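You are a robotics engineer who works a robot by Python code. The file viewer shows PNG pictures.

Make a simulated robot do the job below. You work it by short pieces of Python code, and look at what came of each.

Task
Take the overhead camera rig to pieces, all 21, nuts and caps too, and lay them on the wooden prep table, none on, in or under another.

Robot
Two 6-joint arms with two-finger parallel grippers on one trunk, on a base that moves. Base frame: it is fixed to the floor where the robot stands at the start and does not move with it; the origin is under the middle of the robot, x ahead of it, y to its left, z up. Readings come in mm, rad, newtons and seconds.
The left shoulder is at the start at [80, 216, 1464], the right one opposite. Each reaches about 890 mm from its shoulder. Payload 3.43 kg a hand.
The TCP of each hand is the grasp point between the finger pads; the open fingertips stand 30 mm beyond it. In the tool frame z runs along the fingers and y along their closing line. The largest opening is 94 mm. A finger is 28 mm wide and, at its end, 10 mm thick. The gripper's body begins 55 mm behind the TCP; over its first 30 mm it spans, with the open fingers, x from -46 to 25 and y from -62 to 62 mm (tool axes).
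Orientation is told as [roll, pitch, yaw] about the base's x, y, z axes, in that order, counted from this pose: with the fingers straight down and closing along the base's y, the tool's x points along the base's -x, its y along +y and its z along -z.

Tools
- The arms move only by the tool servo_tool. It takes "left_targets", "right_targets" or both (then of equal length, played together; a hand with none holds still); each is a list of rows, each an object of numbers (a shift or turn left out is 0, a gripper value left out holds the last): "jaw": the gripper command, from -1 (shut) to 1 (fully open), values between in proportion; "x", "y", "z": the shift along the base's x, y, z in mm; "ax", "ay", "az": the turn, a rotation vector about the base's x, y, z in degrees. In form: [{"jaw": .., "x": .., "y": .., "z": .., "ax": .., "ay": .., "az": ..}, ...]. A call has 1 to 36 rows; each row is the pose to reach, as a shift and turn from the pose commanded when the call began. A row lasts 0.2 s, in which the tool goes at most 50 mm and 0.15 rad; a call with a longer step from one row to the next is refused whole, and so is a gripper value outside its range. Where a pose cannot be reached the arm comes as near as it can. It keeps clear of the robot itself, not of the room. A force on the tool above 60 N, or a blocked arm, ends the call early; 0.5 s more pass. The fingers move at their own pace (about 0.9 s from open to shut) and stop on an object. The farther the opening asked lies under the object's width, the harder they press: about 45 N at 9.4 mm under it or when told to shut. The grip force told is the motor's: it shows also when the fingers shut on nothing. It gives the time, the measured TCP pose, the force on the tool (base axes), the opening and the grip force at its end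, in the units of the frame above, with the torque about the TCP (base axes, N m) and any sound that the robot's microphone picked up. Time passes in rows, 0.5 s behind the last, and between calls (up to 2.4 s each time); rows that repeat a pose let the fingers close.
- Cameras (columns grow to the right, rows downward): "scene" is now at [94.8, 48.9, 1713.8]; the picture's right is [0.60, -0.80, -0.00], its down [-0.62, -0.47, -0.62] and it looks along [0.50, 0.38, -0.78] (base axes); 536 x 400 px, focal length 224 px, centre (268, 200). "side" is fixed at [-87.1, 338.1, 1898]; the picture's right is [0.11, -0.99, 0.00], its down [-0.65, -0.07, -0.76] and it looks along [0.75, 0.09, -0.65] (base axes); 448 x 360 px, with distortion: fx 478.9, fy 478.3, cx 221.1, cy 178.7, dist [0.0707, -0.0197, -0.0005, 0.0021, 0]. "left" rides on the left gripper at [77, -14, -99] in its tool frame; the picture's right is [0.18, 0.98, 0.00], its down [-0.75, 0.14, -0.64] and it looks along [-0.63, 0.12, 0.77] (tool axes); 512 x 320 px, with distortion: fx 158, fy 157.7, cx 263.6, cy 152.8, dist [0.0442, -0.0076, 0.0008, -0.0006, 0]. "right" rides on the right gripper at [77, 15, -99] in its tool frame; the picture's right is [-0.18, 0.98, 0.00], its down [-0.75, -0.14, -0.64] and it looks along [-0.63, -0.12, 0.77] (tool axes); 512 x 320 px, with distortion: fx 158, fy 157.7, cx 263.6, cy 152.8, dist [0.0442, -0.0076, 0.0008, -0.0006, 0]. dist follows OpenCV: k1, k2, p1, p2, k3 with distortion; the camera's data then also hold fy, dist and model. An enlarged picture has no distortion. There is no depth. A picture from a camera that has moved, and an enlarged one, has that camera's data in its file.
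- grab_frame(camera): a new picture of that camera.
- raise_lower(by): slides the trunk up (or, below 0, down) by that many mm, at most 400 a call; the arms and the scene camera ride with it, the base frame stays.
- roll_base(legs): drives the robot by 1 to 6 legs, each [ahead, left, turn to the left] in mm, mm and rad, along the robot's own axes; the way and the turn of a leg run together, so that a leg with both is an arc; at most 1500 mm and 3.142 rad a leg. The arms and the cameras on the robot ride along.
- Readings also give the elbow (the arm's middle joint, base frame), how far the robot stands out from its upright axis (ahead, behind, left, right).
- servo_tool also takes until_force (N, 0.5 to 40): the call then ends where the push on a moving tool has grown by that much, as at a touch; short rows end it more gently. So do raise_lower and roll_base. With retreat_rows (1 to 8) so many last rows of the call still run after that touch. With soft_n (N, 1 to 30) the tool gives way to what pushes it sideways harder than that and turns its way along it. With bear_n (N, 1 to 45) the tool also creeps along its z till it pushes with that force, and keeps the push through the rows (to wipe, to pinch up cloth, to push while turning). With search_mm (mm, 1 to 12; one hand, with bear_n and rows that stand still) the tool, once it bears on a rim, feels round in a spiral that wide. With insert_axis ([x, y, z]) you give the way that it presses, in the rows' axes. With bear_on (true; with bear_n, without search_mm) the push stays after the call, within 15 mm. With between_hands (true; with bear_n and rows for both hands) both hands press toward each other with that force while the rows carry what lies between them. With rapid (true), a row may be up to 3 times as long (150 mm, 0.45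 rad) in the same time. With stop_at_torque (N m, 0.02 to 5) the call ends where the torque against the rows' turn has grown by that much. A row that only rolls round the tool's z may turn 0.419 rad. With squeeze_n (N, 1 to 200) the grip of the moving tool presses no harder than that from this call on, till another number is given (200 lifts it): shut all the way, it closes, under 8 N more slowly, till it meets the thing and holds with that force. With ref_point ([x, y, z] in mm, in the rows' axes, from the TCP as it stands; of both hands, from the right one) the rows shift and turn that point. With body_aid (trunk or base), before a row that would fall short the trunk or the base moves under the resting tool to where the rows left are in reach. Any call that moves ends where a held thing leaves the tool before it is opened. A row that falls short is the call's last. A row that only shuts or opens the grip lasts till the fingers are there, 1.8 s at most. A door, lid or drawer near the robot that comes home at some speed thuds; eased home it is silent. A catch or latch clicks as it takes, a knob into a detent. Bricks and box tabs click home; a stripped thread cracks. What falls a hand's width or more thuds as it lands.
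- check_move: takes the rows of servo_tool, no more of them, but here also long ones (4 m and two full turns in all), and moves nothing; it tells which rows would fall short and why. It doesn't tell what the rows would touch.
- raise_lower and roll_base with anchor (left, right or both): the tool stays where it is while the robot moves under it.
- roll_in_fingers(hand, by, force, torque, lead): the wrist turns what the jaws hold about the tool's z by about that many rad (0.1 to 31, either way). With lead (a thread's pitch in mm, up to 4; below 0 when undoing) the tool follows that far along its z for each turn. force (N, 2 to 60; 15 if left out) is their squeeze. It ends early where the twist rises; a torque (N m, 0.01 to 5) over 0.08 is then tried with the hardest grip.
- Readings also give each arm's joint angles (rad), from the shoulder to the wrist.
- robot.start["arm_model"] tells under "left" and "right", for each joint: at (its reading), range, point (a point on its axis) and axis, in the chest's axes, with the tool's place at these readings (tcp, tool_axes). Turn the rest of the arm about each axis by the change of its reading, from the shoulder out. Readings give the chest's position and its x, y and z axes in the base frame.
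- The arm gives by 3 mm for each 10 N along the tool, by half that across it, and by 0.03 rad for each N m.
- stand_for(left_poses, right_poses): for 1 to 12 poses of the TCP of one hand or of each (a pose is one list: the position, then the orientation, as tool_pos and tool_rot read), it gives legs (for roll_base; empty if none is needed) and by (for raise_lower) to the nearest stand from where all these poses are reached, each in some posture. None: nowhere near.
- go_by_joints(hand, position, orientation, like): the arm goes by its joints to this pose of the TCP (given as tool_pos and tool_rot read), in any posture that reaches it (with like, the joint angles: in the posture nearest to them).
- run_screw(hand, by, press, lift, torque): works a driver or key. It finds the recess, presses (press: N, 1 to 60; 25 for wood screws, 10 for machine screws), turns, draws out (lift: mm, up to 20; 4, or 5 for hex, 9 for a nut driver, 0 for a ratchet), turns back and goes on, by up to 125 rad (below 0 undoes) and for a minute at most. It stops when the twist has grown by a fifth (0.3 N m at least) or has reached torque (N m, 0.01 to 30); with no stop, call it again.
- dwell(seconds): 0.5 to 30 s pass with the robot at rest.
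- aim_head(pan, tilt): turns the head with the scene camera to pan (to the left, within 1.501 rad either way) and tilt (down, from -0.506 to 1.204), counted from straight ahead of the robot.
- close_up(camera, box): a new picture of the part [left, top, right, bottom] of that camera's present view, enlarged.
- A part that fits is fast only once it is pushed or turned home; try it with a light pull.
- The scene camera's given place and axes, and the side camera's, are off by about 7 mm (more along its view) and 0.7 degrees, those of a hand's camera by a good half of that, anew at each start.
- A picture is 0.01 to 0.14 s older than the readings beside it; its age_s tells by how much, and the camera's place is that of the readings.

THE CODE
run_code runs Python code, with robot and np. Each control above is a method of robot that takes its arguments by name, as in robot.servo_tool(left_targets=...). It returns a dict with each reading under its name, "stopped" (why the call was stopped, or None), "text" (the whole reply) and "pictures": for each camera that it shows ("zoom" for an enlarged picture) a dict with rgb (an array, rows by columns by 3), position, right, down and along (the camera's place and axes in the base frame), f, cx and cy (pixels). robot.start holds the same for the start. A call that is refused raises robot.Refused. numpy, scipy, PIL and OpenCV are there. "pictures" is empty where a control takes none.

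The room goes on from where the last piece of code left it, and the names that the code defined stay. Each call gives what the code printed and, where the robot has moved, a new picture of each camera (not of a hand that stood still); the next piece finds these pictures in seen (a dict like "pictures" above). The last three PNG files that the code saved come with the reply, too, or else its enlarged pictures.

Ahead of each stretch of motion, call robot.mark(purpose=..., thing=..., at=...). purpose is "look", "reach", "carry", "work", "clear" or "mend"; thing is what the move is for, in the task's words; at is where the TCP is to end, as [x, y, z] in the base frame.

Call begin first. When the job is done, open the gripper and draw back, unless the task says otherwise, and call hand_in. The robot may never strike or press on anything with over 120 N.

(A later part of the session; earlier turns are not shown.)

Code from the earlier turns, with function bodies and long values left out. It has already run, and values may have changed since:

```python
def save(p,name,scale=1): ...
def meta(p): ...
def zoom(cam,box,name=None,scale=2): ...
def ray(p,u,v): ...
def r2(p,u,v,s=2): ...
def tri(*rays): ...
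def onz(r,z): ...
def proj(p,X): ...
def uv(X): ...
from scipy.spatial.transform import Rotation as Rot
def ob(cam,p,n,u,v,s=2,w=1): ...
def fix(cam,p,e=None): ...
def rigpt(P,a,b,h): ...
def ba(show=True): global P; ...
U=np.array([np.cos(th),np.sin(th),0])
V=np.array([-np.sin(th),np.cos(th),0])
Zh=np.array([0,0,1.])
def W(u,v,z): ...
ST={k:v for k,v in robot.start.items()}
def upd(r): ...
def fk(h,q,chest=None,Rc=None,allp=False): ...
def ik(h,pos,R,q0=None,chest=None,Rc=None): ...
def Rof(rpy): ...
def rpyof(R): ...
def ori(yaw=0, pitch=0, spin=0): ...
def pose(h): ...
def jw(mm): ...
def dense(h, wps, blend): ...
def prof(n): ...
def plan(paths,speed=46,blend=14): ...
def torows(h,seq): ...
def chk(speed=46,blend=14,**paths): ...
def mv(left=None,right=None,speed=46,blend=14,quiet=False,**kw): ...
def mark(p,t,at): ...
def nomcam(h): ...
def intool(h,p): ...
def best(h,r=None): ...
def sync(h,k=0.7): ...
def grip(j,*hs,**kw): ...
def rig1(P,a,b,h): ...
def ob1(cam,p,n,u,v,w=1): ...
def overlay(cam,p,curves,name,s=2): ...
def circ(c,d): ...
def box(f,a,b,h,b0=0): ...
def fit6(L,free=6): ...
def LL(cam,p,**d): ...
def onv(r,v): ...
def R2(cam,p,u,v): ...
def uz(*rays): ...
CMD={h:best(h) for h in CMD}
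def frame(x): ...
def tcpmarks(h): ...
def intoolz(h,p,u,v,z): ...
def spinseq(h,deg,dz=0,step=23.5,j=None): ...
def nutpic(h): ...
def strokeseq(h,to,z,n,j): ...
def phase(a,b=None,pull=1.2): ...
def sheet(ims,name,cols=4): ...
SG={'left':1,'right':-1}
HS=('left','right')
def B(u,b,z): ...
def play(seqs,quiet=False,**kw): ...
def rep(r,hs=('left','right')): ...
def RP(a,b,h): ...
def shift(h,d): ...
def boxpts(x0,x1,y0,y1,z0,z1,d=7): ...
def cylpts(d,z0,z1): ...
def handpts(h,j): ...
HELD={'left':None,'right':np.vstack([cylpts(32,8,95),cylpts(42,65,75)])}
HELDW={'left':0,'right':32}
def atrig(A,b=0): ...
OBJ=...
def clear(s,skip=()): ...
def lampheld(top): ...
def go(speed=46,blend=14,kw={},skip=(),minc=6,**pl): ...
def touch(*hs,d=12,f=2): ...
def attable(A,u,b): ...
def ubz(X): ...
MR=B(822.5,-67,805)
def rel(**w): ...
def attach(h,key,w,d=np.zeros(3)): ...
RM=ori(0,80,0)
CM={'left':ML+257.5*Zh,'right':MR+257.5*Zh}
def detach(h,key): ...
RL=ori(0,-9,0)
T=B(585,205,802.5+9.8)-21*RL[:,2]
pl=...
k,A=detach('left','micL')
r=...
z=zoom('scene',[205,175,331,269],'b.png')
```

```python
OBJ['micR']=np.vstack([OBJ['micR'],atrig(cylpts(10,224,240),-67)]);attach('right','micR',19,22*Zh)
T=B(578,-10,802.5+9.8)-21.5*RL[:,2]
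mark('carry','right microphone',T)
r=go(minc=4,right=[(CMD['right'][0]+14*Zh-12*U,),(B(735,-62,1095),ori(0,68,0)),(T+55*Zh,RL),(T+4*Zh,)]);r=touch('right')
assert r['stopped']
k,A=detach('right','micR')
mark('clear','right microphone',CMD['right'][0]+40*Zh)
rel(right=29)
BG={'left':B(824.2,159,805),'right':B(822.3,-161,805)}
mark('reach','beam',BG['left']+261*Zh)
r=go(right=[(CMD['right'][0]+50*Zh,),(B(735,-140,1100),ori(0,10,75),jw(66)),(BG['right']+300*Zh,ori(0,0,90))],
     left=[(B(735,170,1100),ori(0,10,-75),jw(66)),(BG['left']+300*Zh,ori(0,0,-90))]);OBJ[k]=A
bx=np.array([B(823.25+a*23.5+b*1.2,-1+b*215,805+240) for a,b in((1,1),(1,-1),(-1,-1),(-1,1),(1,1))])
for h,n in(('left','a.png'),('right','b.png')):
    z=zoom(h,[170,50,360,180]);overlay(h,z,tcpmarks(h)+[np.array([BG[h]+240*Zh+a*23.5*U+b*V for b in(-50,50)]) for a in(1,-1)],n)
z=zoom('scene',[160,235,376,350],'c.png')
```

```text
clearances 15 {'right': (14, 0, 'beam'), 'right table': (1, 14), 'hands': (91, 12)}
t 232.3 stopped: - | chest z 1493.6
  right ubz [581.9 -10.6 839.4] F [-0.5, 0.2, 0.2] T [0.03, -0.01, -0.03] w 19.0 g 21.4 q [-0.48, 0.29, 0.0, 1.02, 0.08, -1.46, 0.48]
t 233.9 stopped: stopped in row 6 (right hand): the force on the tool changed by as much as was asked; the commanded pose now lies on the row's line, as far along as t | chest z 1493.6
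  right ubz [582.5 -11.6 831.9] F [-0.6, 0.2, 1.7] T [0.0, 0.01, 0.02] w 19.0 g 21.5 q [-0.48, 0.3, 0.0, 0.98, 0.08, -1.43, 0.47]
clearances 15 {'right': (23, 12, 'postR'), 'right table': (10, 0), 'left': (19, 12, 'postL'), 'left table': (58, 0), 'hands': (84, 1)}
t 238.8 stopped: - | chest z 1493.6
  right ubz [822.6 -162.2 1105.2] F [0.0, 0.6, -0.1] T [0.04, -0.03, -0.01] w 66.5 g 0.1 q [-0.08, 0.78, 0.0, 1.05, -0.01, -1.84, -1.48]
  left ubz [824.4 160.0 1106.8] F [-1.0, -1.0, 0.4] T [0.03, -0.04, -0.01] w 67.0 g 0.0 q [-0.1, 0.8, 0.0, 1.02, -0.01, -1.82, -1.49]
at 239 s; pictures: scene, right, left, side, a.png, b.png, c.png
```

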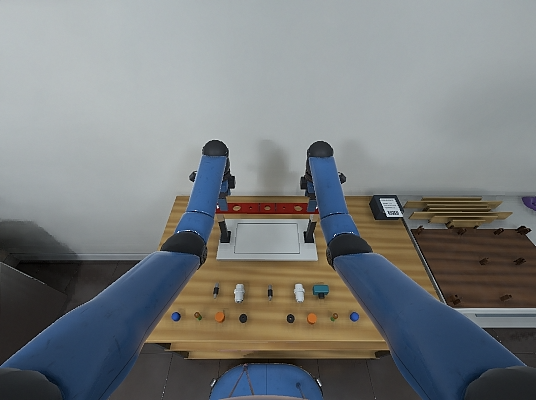

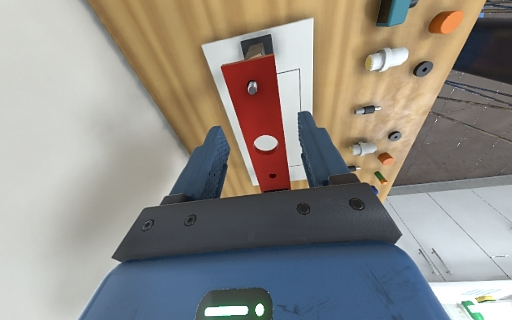

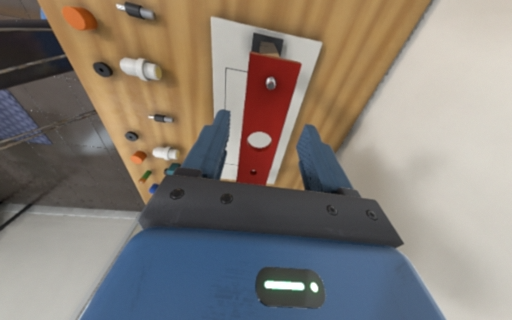

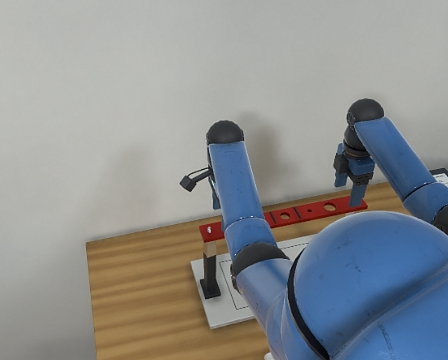

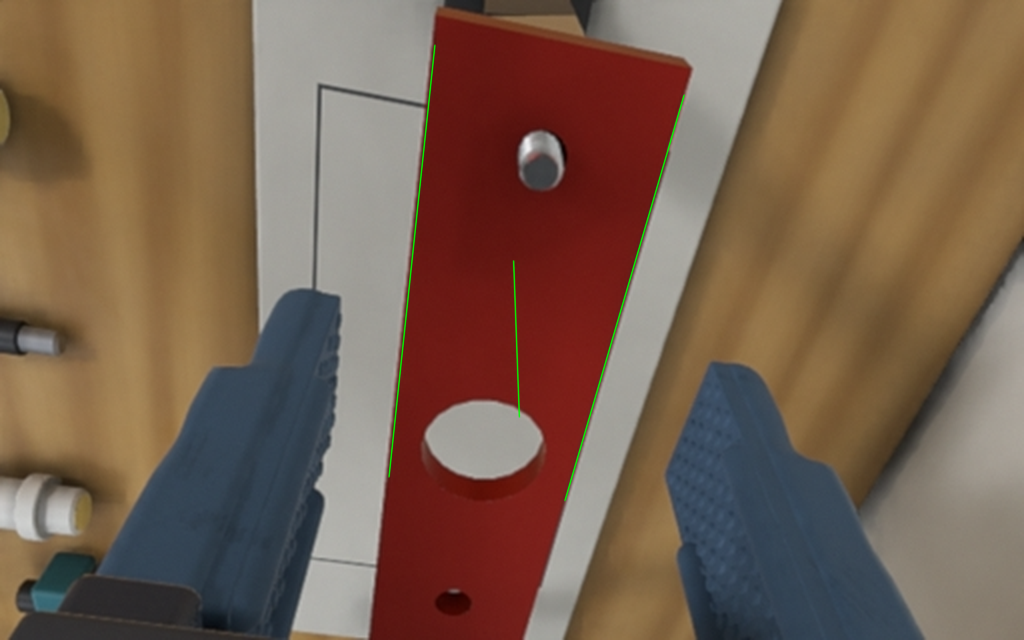

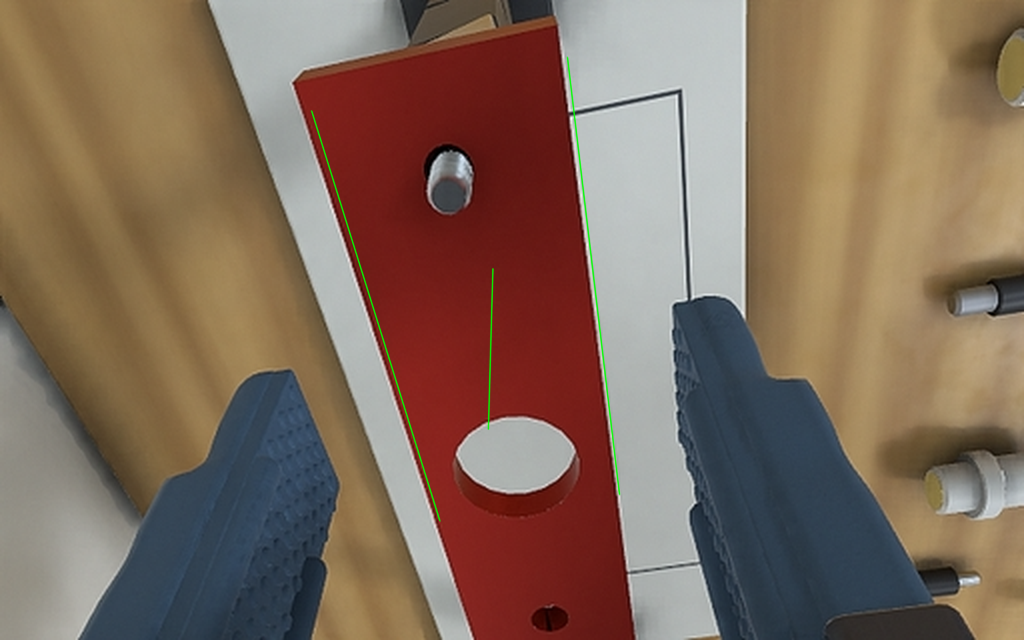

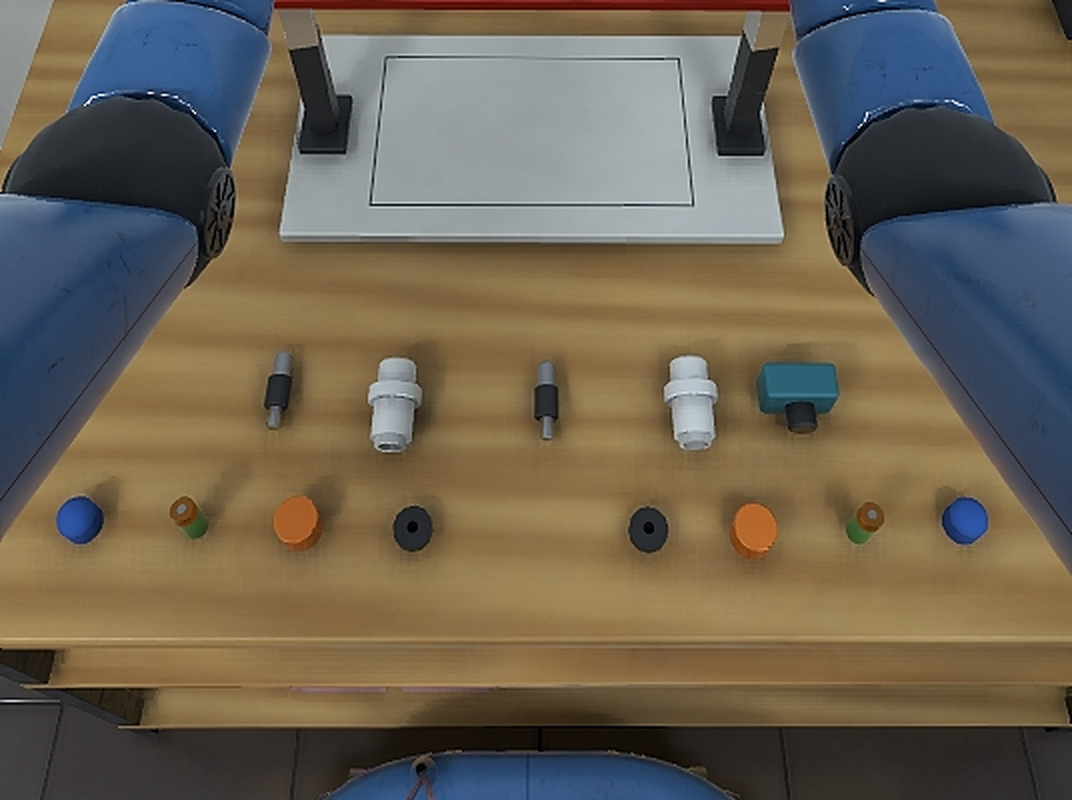

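```python
shift('right',.8*U);shift('left',-1*Zh)
r=go(speed=20,minc=None,**{h:[(BG[h]+260.5*Zh,)] for h in HS})
r=grip(-1,*HS,squeeze_n=30)
mark('carry','beam',B(660,159,833))
r=mv(**{h:[(CMD[h][0]+30*Zh,)] for h in HS},speed=5,until_force=5)
z=zoom('scene',[205,175,331,269],'a.png');PL1=zoom('left',[215,15,325,100],'b.png');PR1=zoom('right',[200,15,310,100],'c.png')
```

```text
t 240.1 stopped: - | chest z 1493.6
  left ubz [825.1 158.0 1066.2] F [-0.2, 0.4, -0.2] T [-0.01, 0.01, 0.01] w 67.0 g 0.1 q [-0.1, 0.79, 0.0, 0.91, -0.01, -1.7, -1.48]
  right ubz [824.2 -161.5 1065.4] F [-0.6, -0.9, 0.6] T [-0.01, 0.05, -0.03] w 66.5 g 0.1 q [-0.09, 0.78, 0.0, 0.94, -0.0, -1.72, -1.48]
t 241.5 stopped: - | chest z 1493.6
  left ubz [825.2 158.0 1065.9] F [-1.3, 0.3, 1.1] T [-0.02, 0.03, -0.04] w 47.8 g 26.9 q [-0.1, 0.79, 0.0, 0.91, -0.01, -1.7, -1.49]
  right ubz [824.1 -161.6 1065.1] F [1.3, 0.7, 0.2] T [0.03, -0.01, -0.1] w 47.5 g 26.6 q [-0.09, 0.78, 0.0, 0.94, -0.0, -1.72, -1.48]
  >> ['left_mean force: [-0.42, -0.22, 0.38]', 'right_mean force: [0.26, 0.25, 0.05]']
t 244.0 stopped: - | chest z 1493.0
  left ubz [825.5 159.4 1095.1] F [-0.4, 0.4, -1.4] T [-0.06, -0.02, 0.03] w 47.8 g 26.5 q [-0.1, 0.8, 0.0, 0.99, -0.01, -1.79, -1.48]
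  right ubz [824.6 -161.2 1095.3] F [-0.3, 0.4, -2.2] T [-0.05, -0.03, -0.04] w 47.5 g 26.8 q [-0.09, 0.78, 0.0, 1.02, -0.01, -1.81, -1.48]
at 244 s; pictures: scene, right, left, side, a.png, b.png, c.png
```

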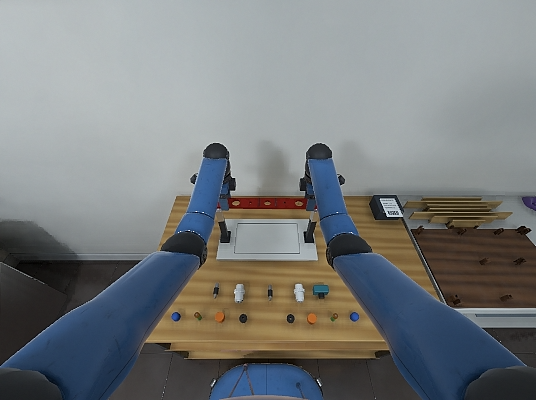

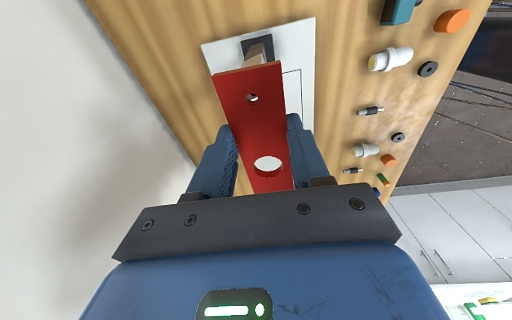

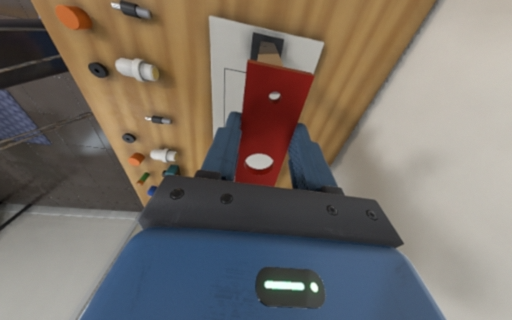

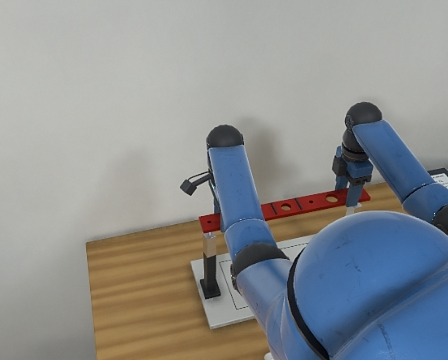

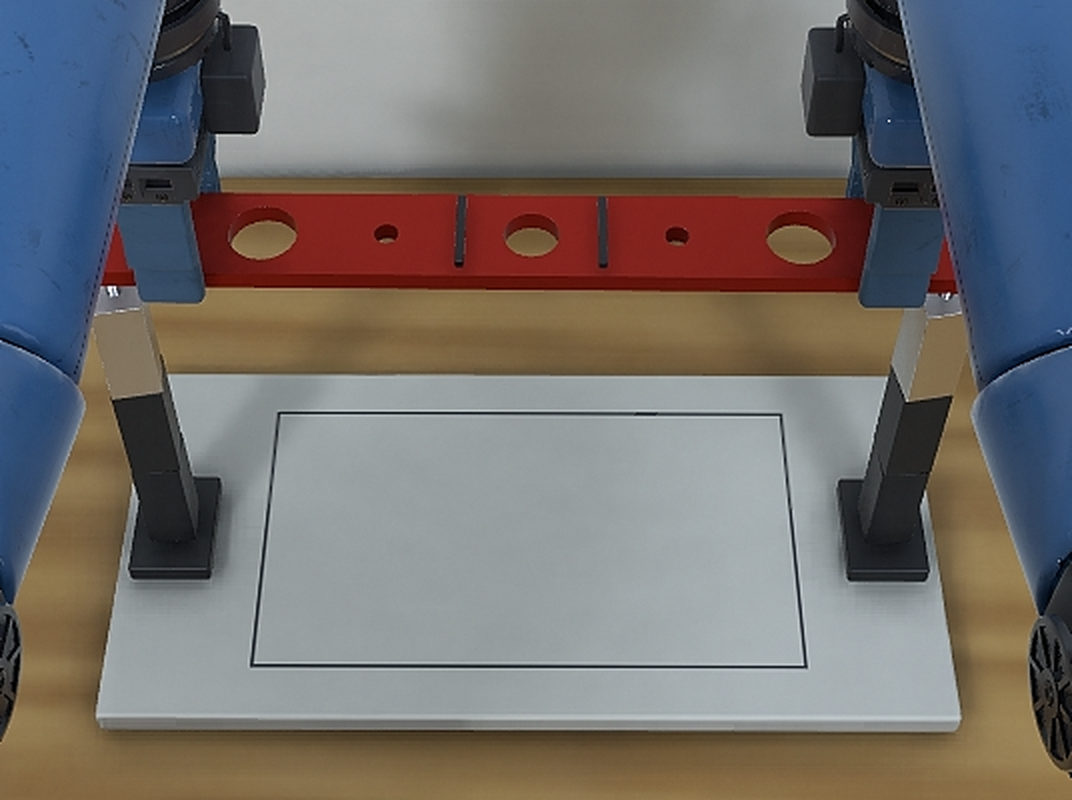

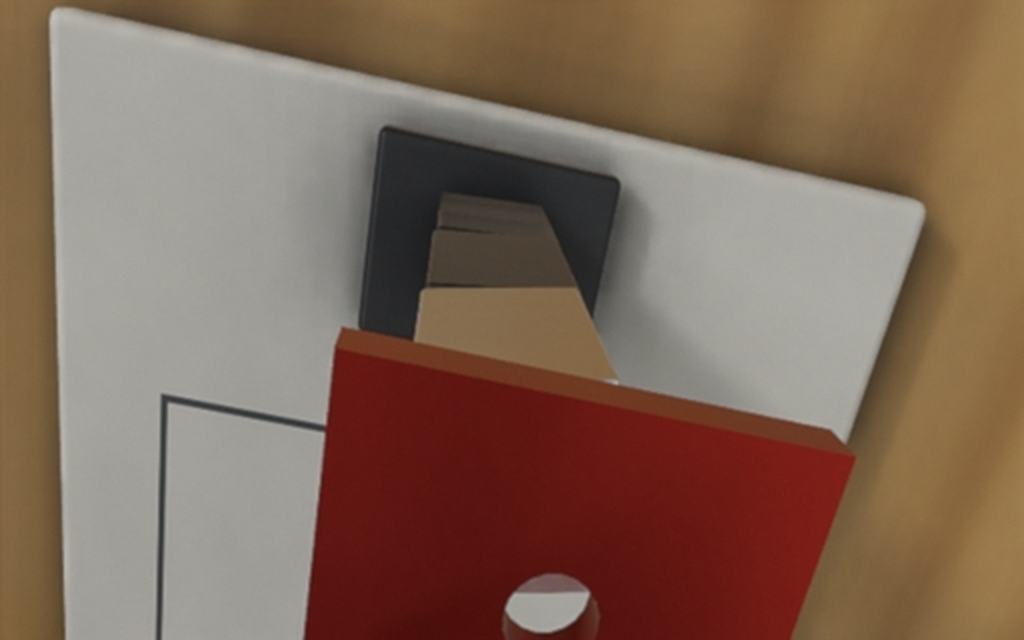

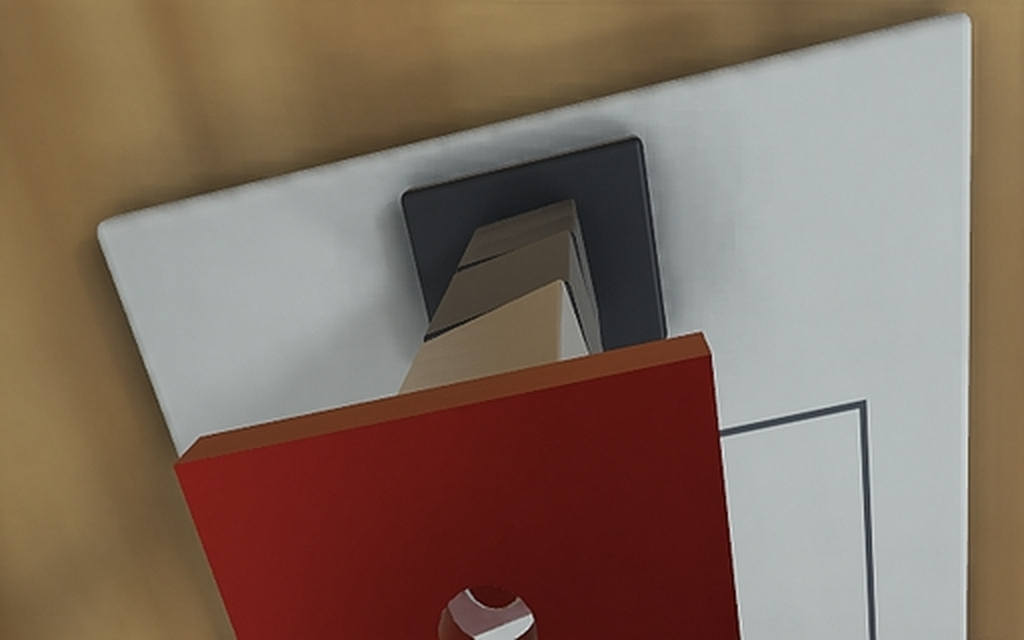

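```python
attach('left','beam',47,30*Zh);HELDW['right']=47
d=[8*Zh-10*U,8*Zh-58*U,-60*Zh-120*U,-210*Zh-162*U,-257*Zh-162*U]
r=go(speed=40,minc=4,**{h:[(CMD[h][0]+x,) for x in d] for h in HS})
r=touch(*HS,f=2.5)
E7=zoom('scene',[205,185,260,250],'a.png');E8=zoom('scene',[280,185,335,250],'b.png');z=zoom('right',[160,40,370,190],'c.png')
```

```text
clearances 11 {'left': (13, 0, 'postR'), 'left table': (4, 10), 'right': (15, 0, 'postR'), 'right table': (5, 10), 'hands': (2, 0)}
t 247.2 stopped: - | chest z 1493.0
  left ubz [663.6 159.1 837.0] F [0.0, -0.7, -1.6] T [-0.1, 0.0, 0.09] w 47.8 g 26.0 q [-0.14, 0.31, 0.0, 1.0, -0.0, -1.31, -1.45]
  right ubz [661.4 -161.3 837.7] F [0.3, 1.1, -2.9] T [0.01, -0.02, -0.05] w 47.5 g 26.6 q [-0.12, 0.29, 0.0, 1.03, -0.01, -1.33, -1.44]
t 248.9 stopped: stopped in row 6 (right hand): the force on the tool changed by as much as was asked; the commanded pose now lies on the row's line, as far along as t | chest z 1493.0
  left ubz [663.1 158.7 831.1] F [0.3, -2.9, -1.7] T [-0.03, 0.0, 0.16] w 47.8 g 26.9 q [-0.14, 0.32, 0.0, 0.97, -0.01, -1.29, -1.44]
  right ubz [661.6 -162.5 832.1] F [0.2, 2.5, -0.9] T [0.01, 0.02, 0.01] w 47.5 g 26.3 q [-0.12, 0.3, 0.0, 0.99, -0.0, -1.3, -1.44]
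at 249 s; pictures: scene, right, left, side, a.png, b.png, c.png
```

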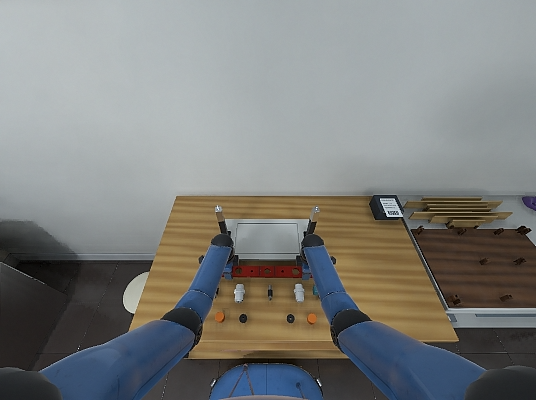

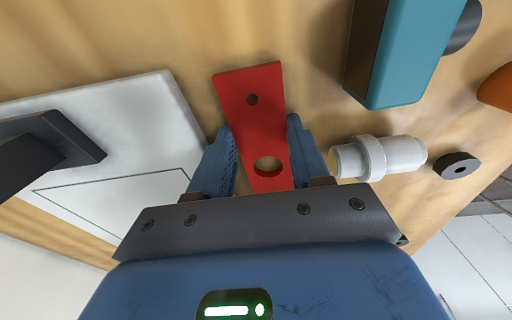

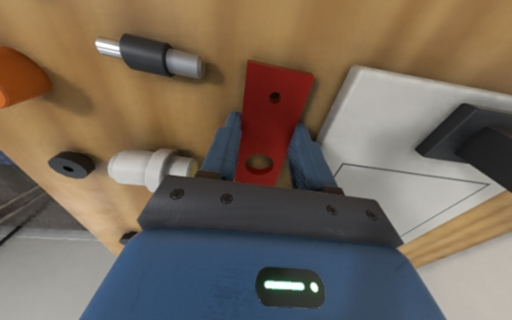

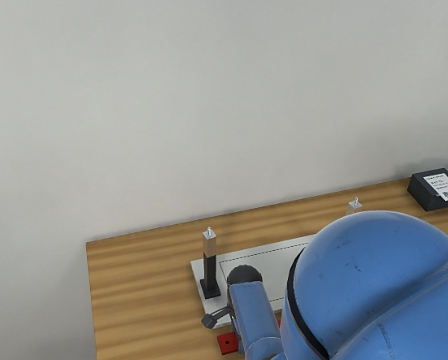

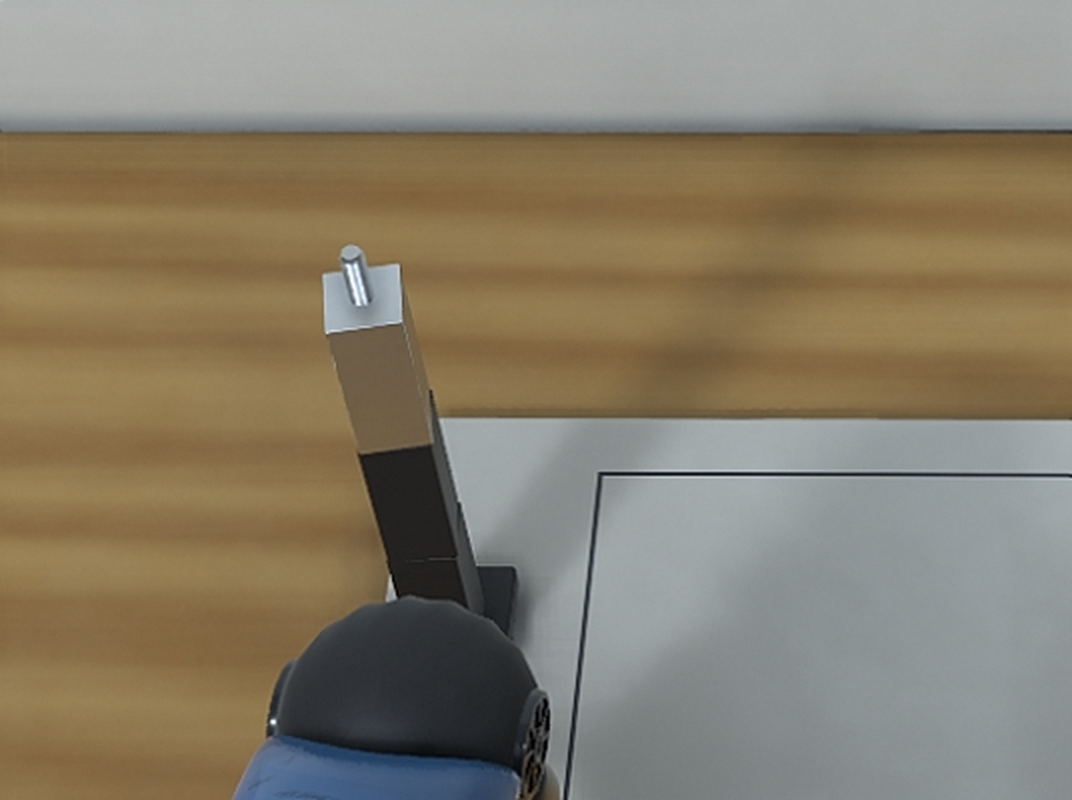

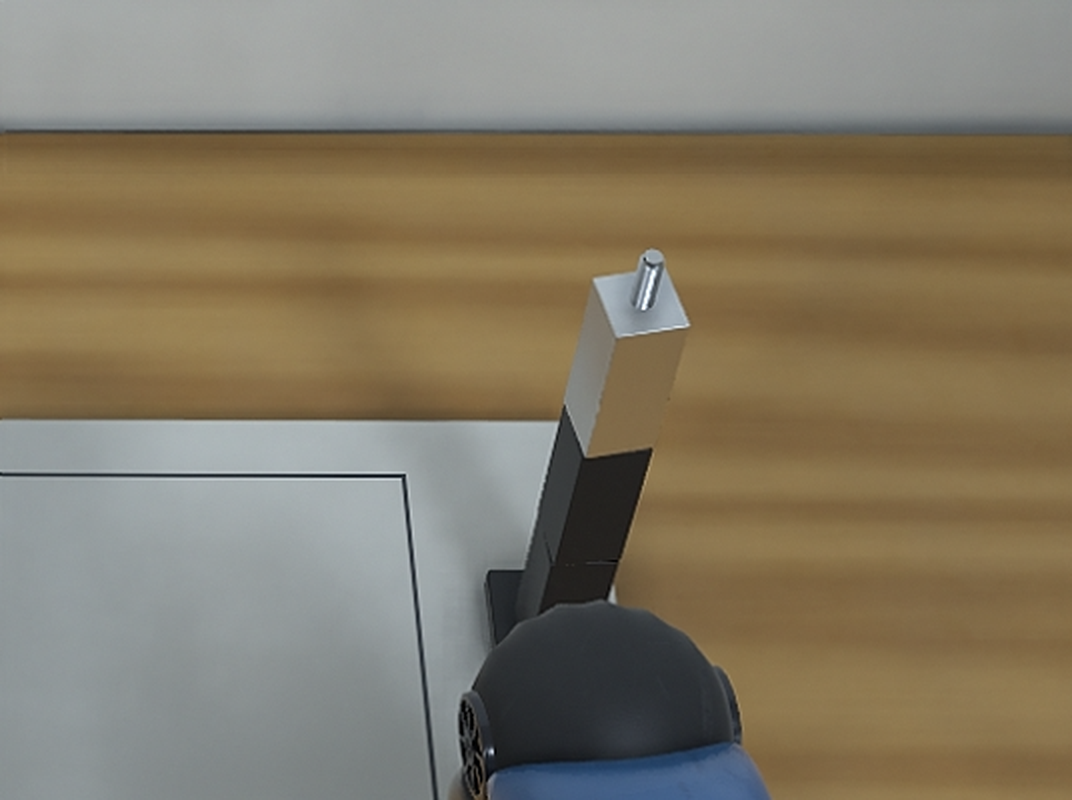

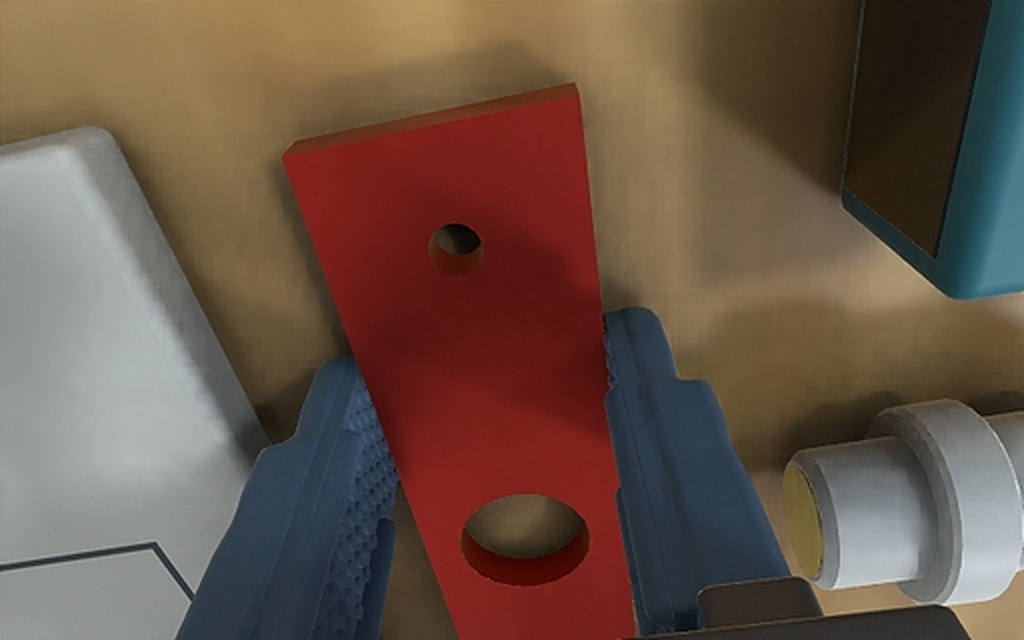

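```python
def sq(cam,p,z,BL,FL,FR):
    a,b,c=[onz(R2(cam,p,*x),z) for x in(BL,FL,FR)]
    d1=uv(a-b);d2=uv(b-c);y=(np.degrees(np.arctan2(d1[1],d1[0]))+np.degrees(np.arctan2(-d2[0],d2[1])))/2
    print(ubz((a+c)/2),round(y,1),d1,d2);return (a+c)/2,y
SQ={'left':sq('scene',E7,1035,(322,274),(325,333),(403,322)),'right':sq('scene',E8,1035,(594,278),(615,337),(690,325))}
k,A=detach('left','beam')
mark('clear','beam',CMD['left'][0]+50*Zh)
rel(left=59,right=59)
RS={h:ori(SQ[h][1],65,0) for h in HS};CS={h:SQ[h][0]-32*Zh for h in HS}
mark('reach','top post tubes',CS['left']-28*RS['left'][:,2])
pl={h:[(CMD[h][0]+60*Zh,),(CS[h]-100*RS[h][:,2],RS[h],jw(46)),(CS[h]-75*RS[h][:,2],)] for h in HS}
s=plan(pl)
for h in HS:
    q=None
    for p,R,j in s[h][::4]+[(CS[h]-28*RS[h][:,2],RS[h],0)]:
        q,e=ik(h,p,R,q);print(q,e)
r=go(**pl);OBJ[k]=A
def sqline(c,y): 
    R=Rot.from_euler('z',22.5+y,degrees=True).as_matrix();return np.array([c+R@[a*12.2,b*12.2,0] for a,b in((1,1),(1,-1),(-1,-1),(-1,1),(1,1))])
for h,n in(('left','a.png'),('right','b.png')):
    z=zoom(h,[160,40,370,190]);overlay(h,z,tcpmarks(h)+[sqline(*SQ[h]),sqline(SQ[h][0]-68*Zh,SQ[h][1])],n)
```

```text
[822.2, 195.2, 1035.0] 10.9 [24.3  4.8  0. ] [-4.6 24.4  0. ]
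[823.3, -195.1, 1035.0] 10.0 [24.3  3.7  0. ] [-5.  24.8  0. ]
[-0.13  0.29  0.    1.05  0.   -1.34 -1.44] 0.0
[-0.07  0.14  0.    1.49  0.12 -1.39 -1.19] 0.0
[-0.04  0.01  0.    1.68  0.17 -1.11 -0.8 ] 0.0
[-0.1  -0.07  0.    1.77 -0.04 -0.8  -0.21] 0.0
[-0.21 -0.03  0.    1.7  -0.6  -0.66  0.67] 0.0
[-0.16  0.11  0.    1.46 -0.63 -0.55  0.7 ] 0.0
[-0.12  0.28  0.    1.07  0.   -1.34 -1.44] 0.0
[-0.02  0.15  0.    1.47  0.16 -1.44 -1.3 ] 0.0
[ 0.08  0.05  0.    1.64  0.35 -1.24 -1.08] 0.0
[ 0.13 -0.04  0.    1.74  0.47 -0.94 -0.82] 0.0
[ 0.08 -0.05  0.    1.72  0.42 -0.59 -0.46] 0.0
[ 0.05  0.09  0.    1.48  0.43 -0.49 -0.48] 0.0
clearances 18 {'left': (12, 0, 'plate'), 'left table': (12, 0), 'right': (11, 0, 'bodyR'), 'right table': (10, 0), 'hands': (210, 0)}
t 254.3 stopped: - | chest z 1494.4
  left ubz [755.6 182.6 1033.8] F [-0.2, 1.0, -0.2] T [0.01, -0.01, -0.02] w 45.9 g 0.1 q [-0.2, 0.0, 0.0, 1.66, -0.6, -0.65, 0.66]
  right ubz [758.4 -206.9 1033.7] F [0.2, -0.1, -0.5] T [0.01, -0.03, -0.01] w 45.9 g 0.0 q [0.08, -0.02, 0.0, 1.68, 0.43, -0.59, -0.47]
at 254 s; pictures: scene, right, left, side, a.png, b.png
```

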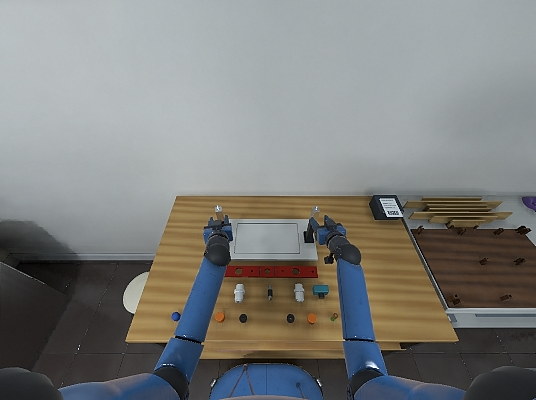

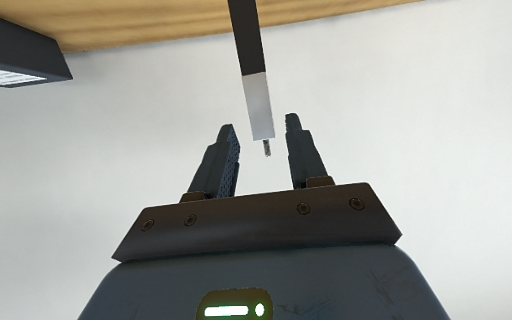

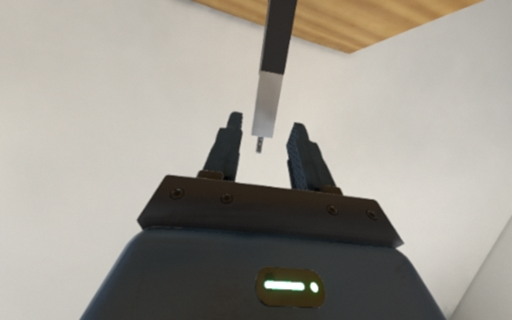

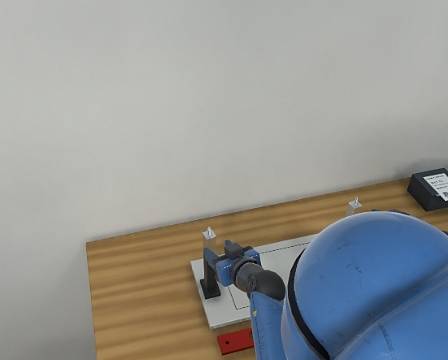

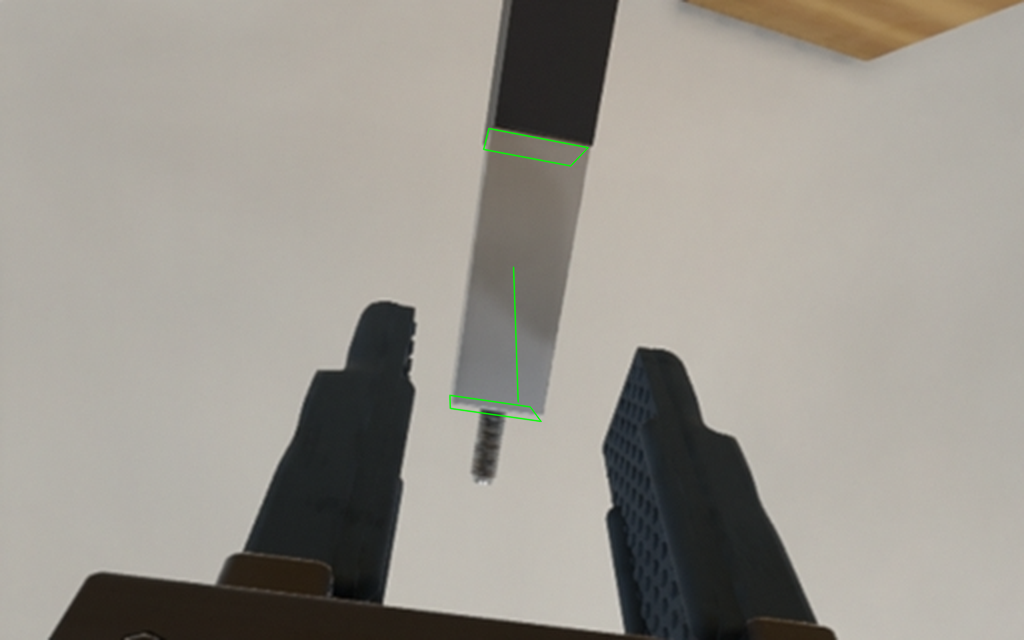

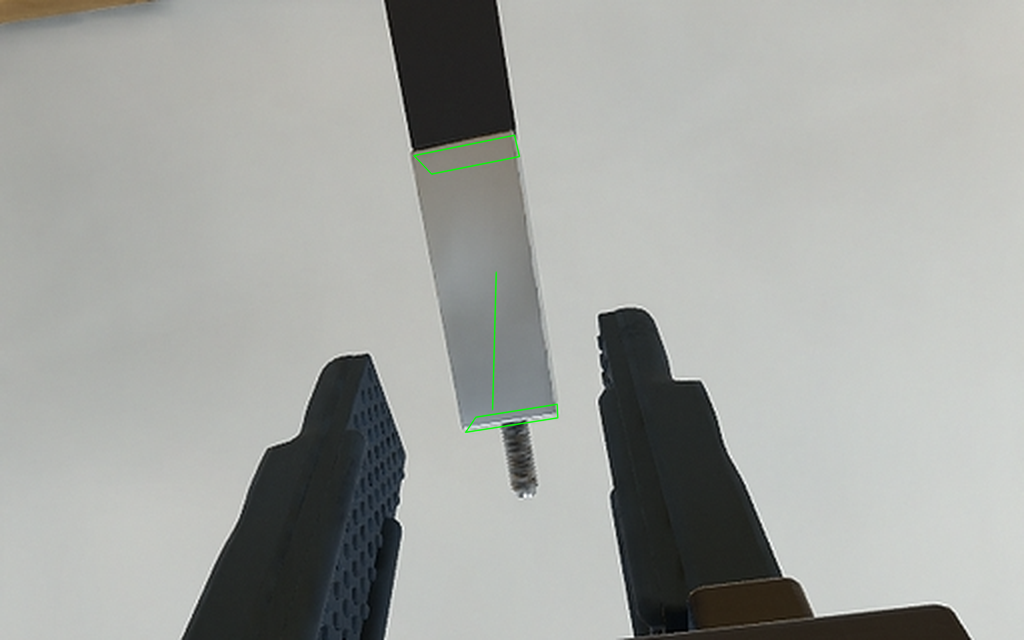

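```python
shift('right',-1.2*U);shift('left',-.3*U+.5*V)
r=go(speed=20,minc=None,**{h:[(CS[h]-28.5*RS[h][:,2],)] for h in HS})
r=grip(-1,*HS,squeeze_n=35)
mark('carry','top post tubes',B(560,370,840))
r=mv(**{h:[(CMD[h][0]+28*Zh,)] for h in HS},speed=5,until_force=5)
TL=zoom('left',[160,0,370,190],'a.png');TR=zoom('right',[160,0,370,190],'b.png');z=zoom('side',[185,200,245,290],'c.png')
```

```text
t 255.5 stopped: - | chest z 1493.8
  left ubz [797.5 190.7 1015.0] F [0.1, -1.1, -0.1] T [0.02, -0.01, 0.01] w 45.9 g 0.1 q [-0.16, 0.12, 0.0, 1.46, -0.62, -0.56, 0.68]
  right ubz [798.4 -199.1 1013.6] F [1.2, -0.4, 0.2] T [-0.01, 0.01, -0.01] w 45.9 g 0.1 q [0.05, 0.1, 0.0, 1.48, 0.45, -0.51, -0.5]
t 257.1 stopped: - | chest z 1494.0
  left ubz [797.6 190.2 1014.6] F [0.3, -0.2, 0.7] T [0.04, -0.02, 0.03] w 24.1 g 29.8 q [-0.16, 0.11, 0.0, 1.46, -0.62, -0.55, 0.69]
  right ubz [798.7 -198.9 1013.5] F [1.1, -0.0, -1.1] T [0.0, 0.03, 0.0] w 24.1 g 30.4 q [0.05, 0.1, 0.0, 1.48, 0.43, -0.5, -0.48]
  >> ['left_mean force: [0.07, -0.39, 0.41]', 'right_mean force: [0.07, -0.11, 0.19]']
t 259.2 stopped: - | chest z 1494.0
  left ubz [797.1 191.6 1042.3] F [-0.0, 0.4, -2.1] T [0.02, 0.02, -0.02] w 24.1 g 29.9 q [-0.16, 0.11, 0.0, 1.55, -0.54, -0.63, 0.59]
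  right ubz [797.7 -199.6 1041.5] F [0.0, -0.4, -0.2] T [-0.03, 0.0, 0.0] w 24.1 g 29.7 q [0.05, 0.09, 0.0, 1.58, 0.37, -0.59, -0.41]
at 259 s; pictures: scene, right, left, side, a.png, b.png, c.png
```

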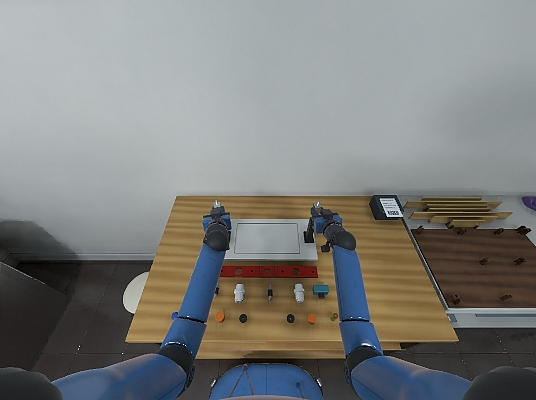

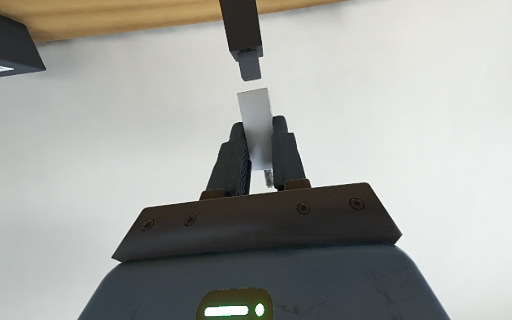

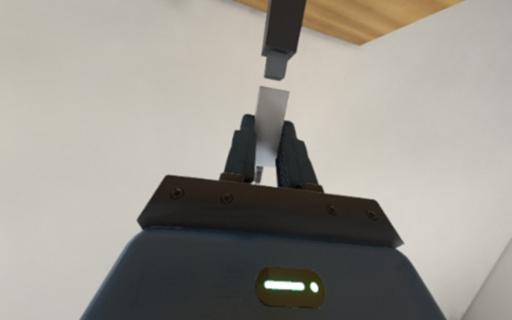

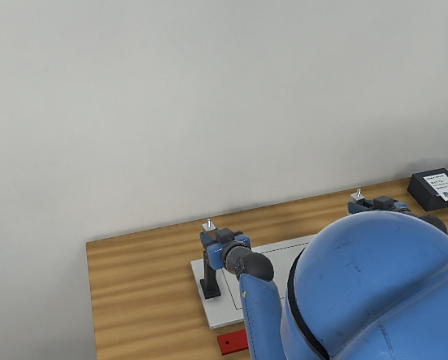

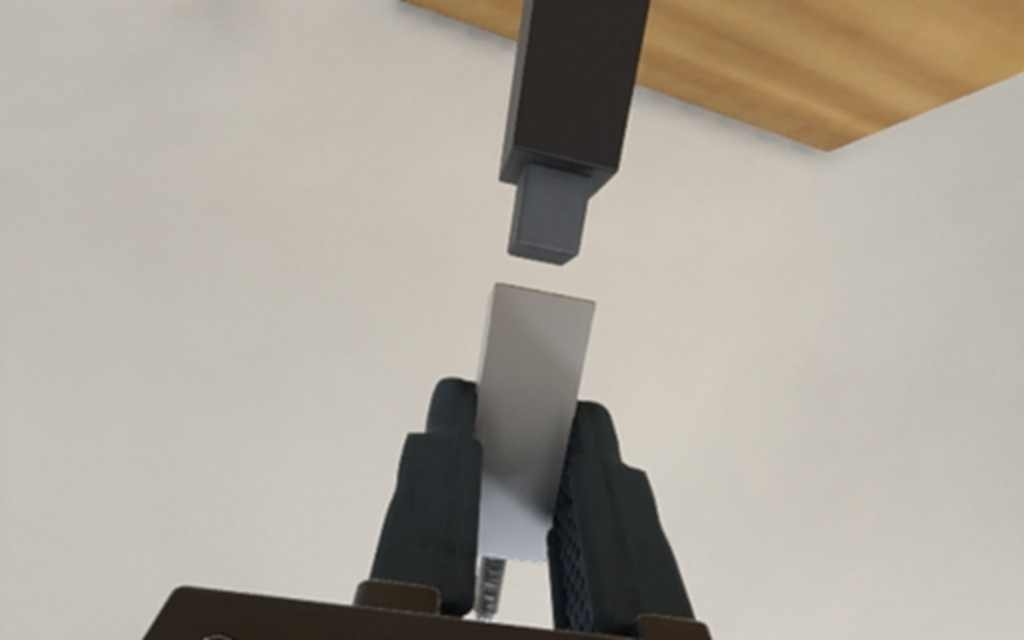

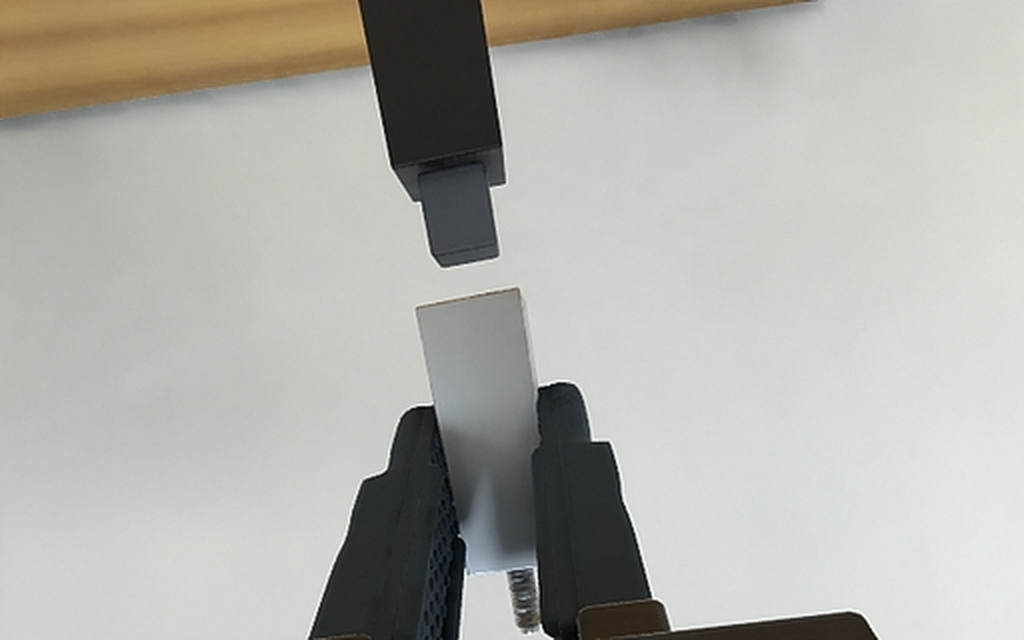

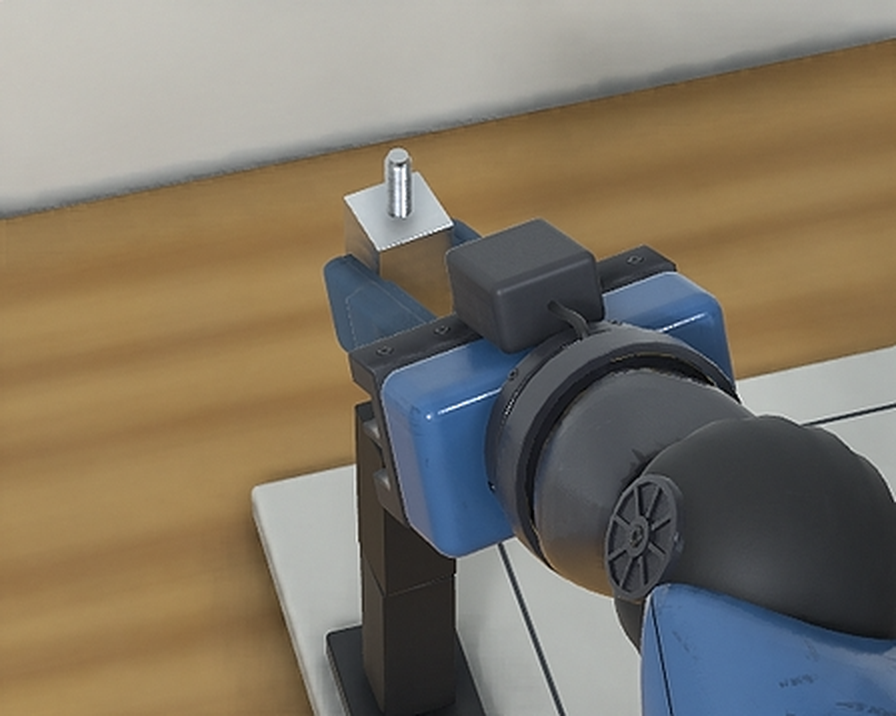

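```python
ch=np.array(ST['chest position']);q0=[0,.2,0,1.3,0,-1.5,0]
for dz in(-70,-90,-110):
    print(dz)
    for b,u in((435,600),(370,600),(305,600)):
        R=ori(0,-25,0);print(' lay',b,ik('left',B(u,b,815)-28.5*R[:,2],R,q0,chest=ch+dz*Zh),ik('left',B(u,b,855)-28.5*R[:,2],R,q0,chest=ch+dz*Zh))
    for zc,y in((937,7),(875,3)):
        R=ori(y,65,0);print(' grasp',zc,[ik(h,B(823,195*SG[h],zc)-28.5*R[:,2],R,chest=ch+dz*Zh) for h in HS])
```

```text
-70
 lay 435 (array([ 0.43,  0.55,  0.  ,  0.79, -0.18, -1.74, -0.43]), 0.0) (array([ 0.43,  0.5 ,  0.  ,  1.  , -0.19, -1.9 , -0.46]), 0.0)
 lay 370 (array([ 0.31,  0.45,  0.  ,  0.96, -0.13, -1.83, -0.32]), 0.0) (array([ 0.31,  0.42,  0.  ,  1.14, -0.14, -1.97, -0.34]), 0.0)
 lay 305 (array([ 0.18,  0.39,  0.  ,  1.06, -0.08, -1.88, -0.19]), 0.0) (array([ 0.18,  0.36,  0.  ,  1.22, -0.09, -2.01, -0.2 ]), 1.7)
 grasp 937 [(array([-0.13,  0.1 ,  0.  ,  1.49, -0.46, -0.51,  0.52]), 0.0), (array([ 0.02,  0.08,  0.  ,  1.51,  0.28, -0.48, -0.31]), 0.0)]
 grasp 875 [(array([-0.09,  0.13,  0.  ,  1.25, -0.46, -0.28,  0.51]), 0.0), (array([-0.02,  0.12,  0.  ,  1.27,  0.11, -0.25, -0.12]), 0.0)]
-90
 lay 435 (array([ 0.43,  0.52,  0.  ,  0.91, -0.18, -1.82, -0.44]), 0.0) (array([ 0.43,  0.49,  0.  ,  1.08, -0.19, -1.97, -0.47]), 0.0)
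 lay 370 (array([ 0.31,  0.43,  0.  ,  1.06, -0.14, -1.9 , -0.33]), 0.0) (array([ 0.31,  0.41,  0.  ,  1.2 , -0.15, -2.01, -0.35]), 7.1)
 lay 305 (array([ 0.18,  0.37,  0.  ,  1.14, -0.08, -1.95, -0.2 ]), 0.0) (array([ 0.18,  0.36,  0.  ,  1.27, -0.09, -2.01, -0.21]), 17.1)
 grasp 937 [(array([-0.13,  0.1 ,  0.  ,  1.56, -0.42, -0.57,  0.46]), 0.0), (array([ 0.02,  0.08,  0.  ,  1.58,  0.25, -0.54, -0.27]), 0.0)]
 grasp 875 [(array([-0.09,  0.11,  0.  ,  1.34, -0.38, -0.34,  0.41]), 0.0), (array([-0.02,  0.1 ,  0.  ,  1.35,  0.09, -0.32, -0.1 ]), 0.0)]
-110
 lay 435 (array([ 0.43,  0.5 ,  0.  ,  1.  , -0.19, -1.9 , -0.46]), 0.0) (array([ 0.43,  0.49,  0.  ,  1.14, -0.2 , -2.01, -0.48]), 6.3)
 lay 370 (array([ 0.31,  0.42,  0.  ,  1.14, -0.14, -1.97, -0.34]), 0.0) (array([ 0.31,  0.41,  0.  ,  1.25, -0.15, -2.01, -0.36]), 22.2)
 lay 305 (array([ 0.18,  0.36,  0.  ,  1.22, -0.09, -2.01, -0.2 ]), 1.7) (array([ 0.18,  0.34,  0.  ,  1.33, -0.09, -2.01, -0.21]), 32.0)
 grasp 937 [(array([-0.13,  0.1 ,  0.  ,  1.62, -0.38, -0.63,  0.42]), 0.0), (array([ 0.02,  0.08,  0.  ,  1.64,  0.22, -0.6 , -0.24]), 0.0)]
 grasp 875 [(array([-0.09,  0.1 ,  0.  ,  1.42, -0.32, -0.41,  0.35]), 0.0), (array([-0.02,  0.09,  0.  ,  1.43,  0.07, -0.39, -0.08]), 0.0)]
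at 259 s; pictures: none, as the robot has not moved
```

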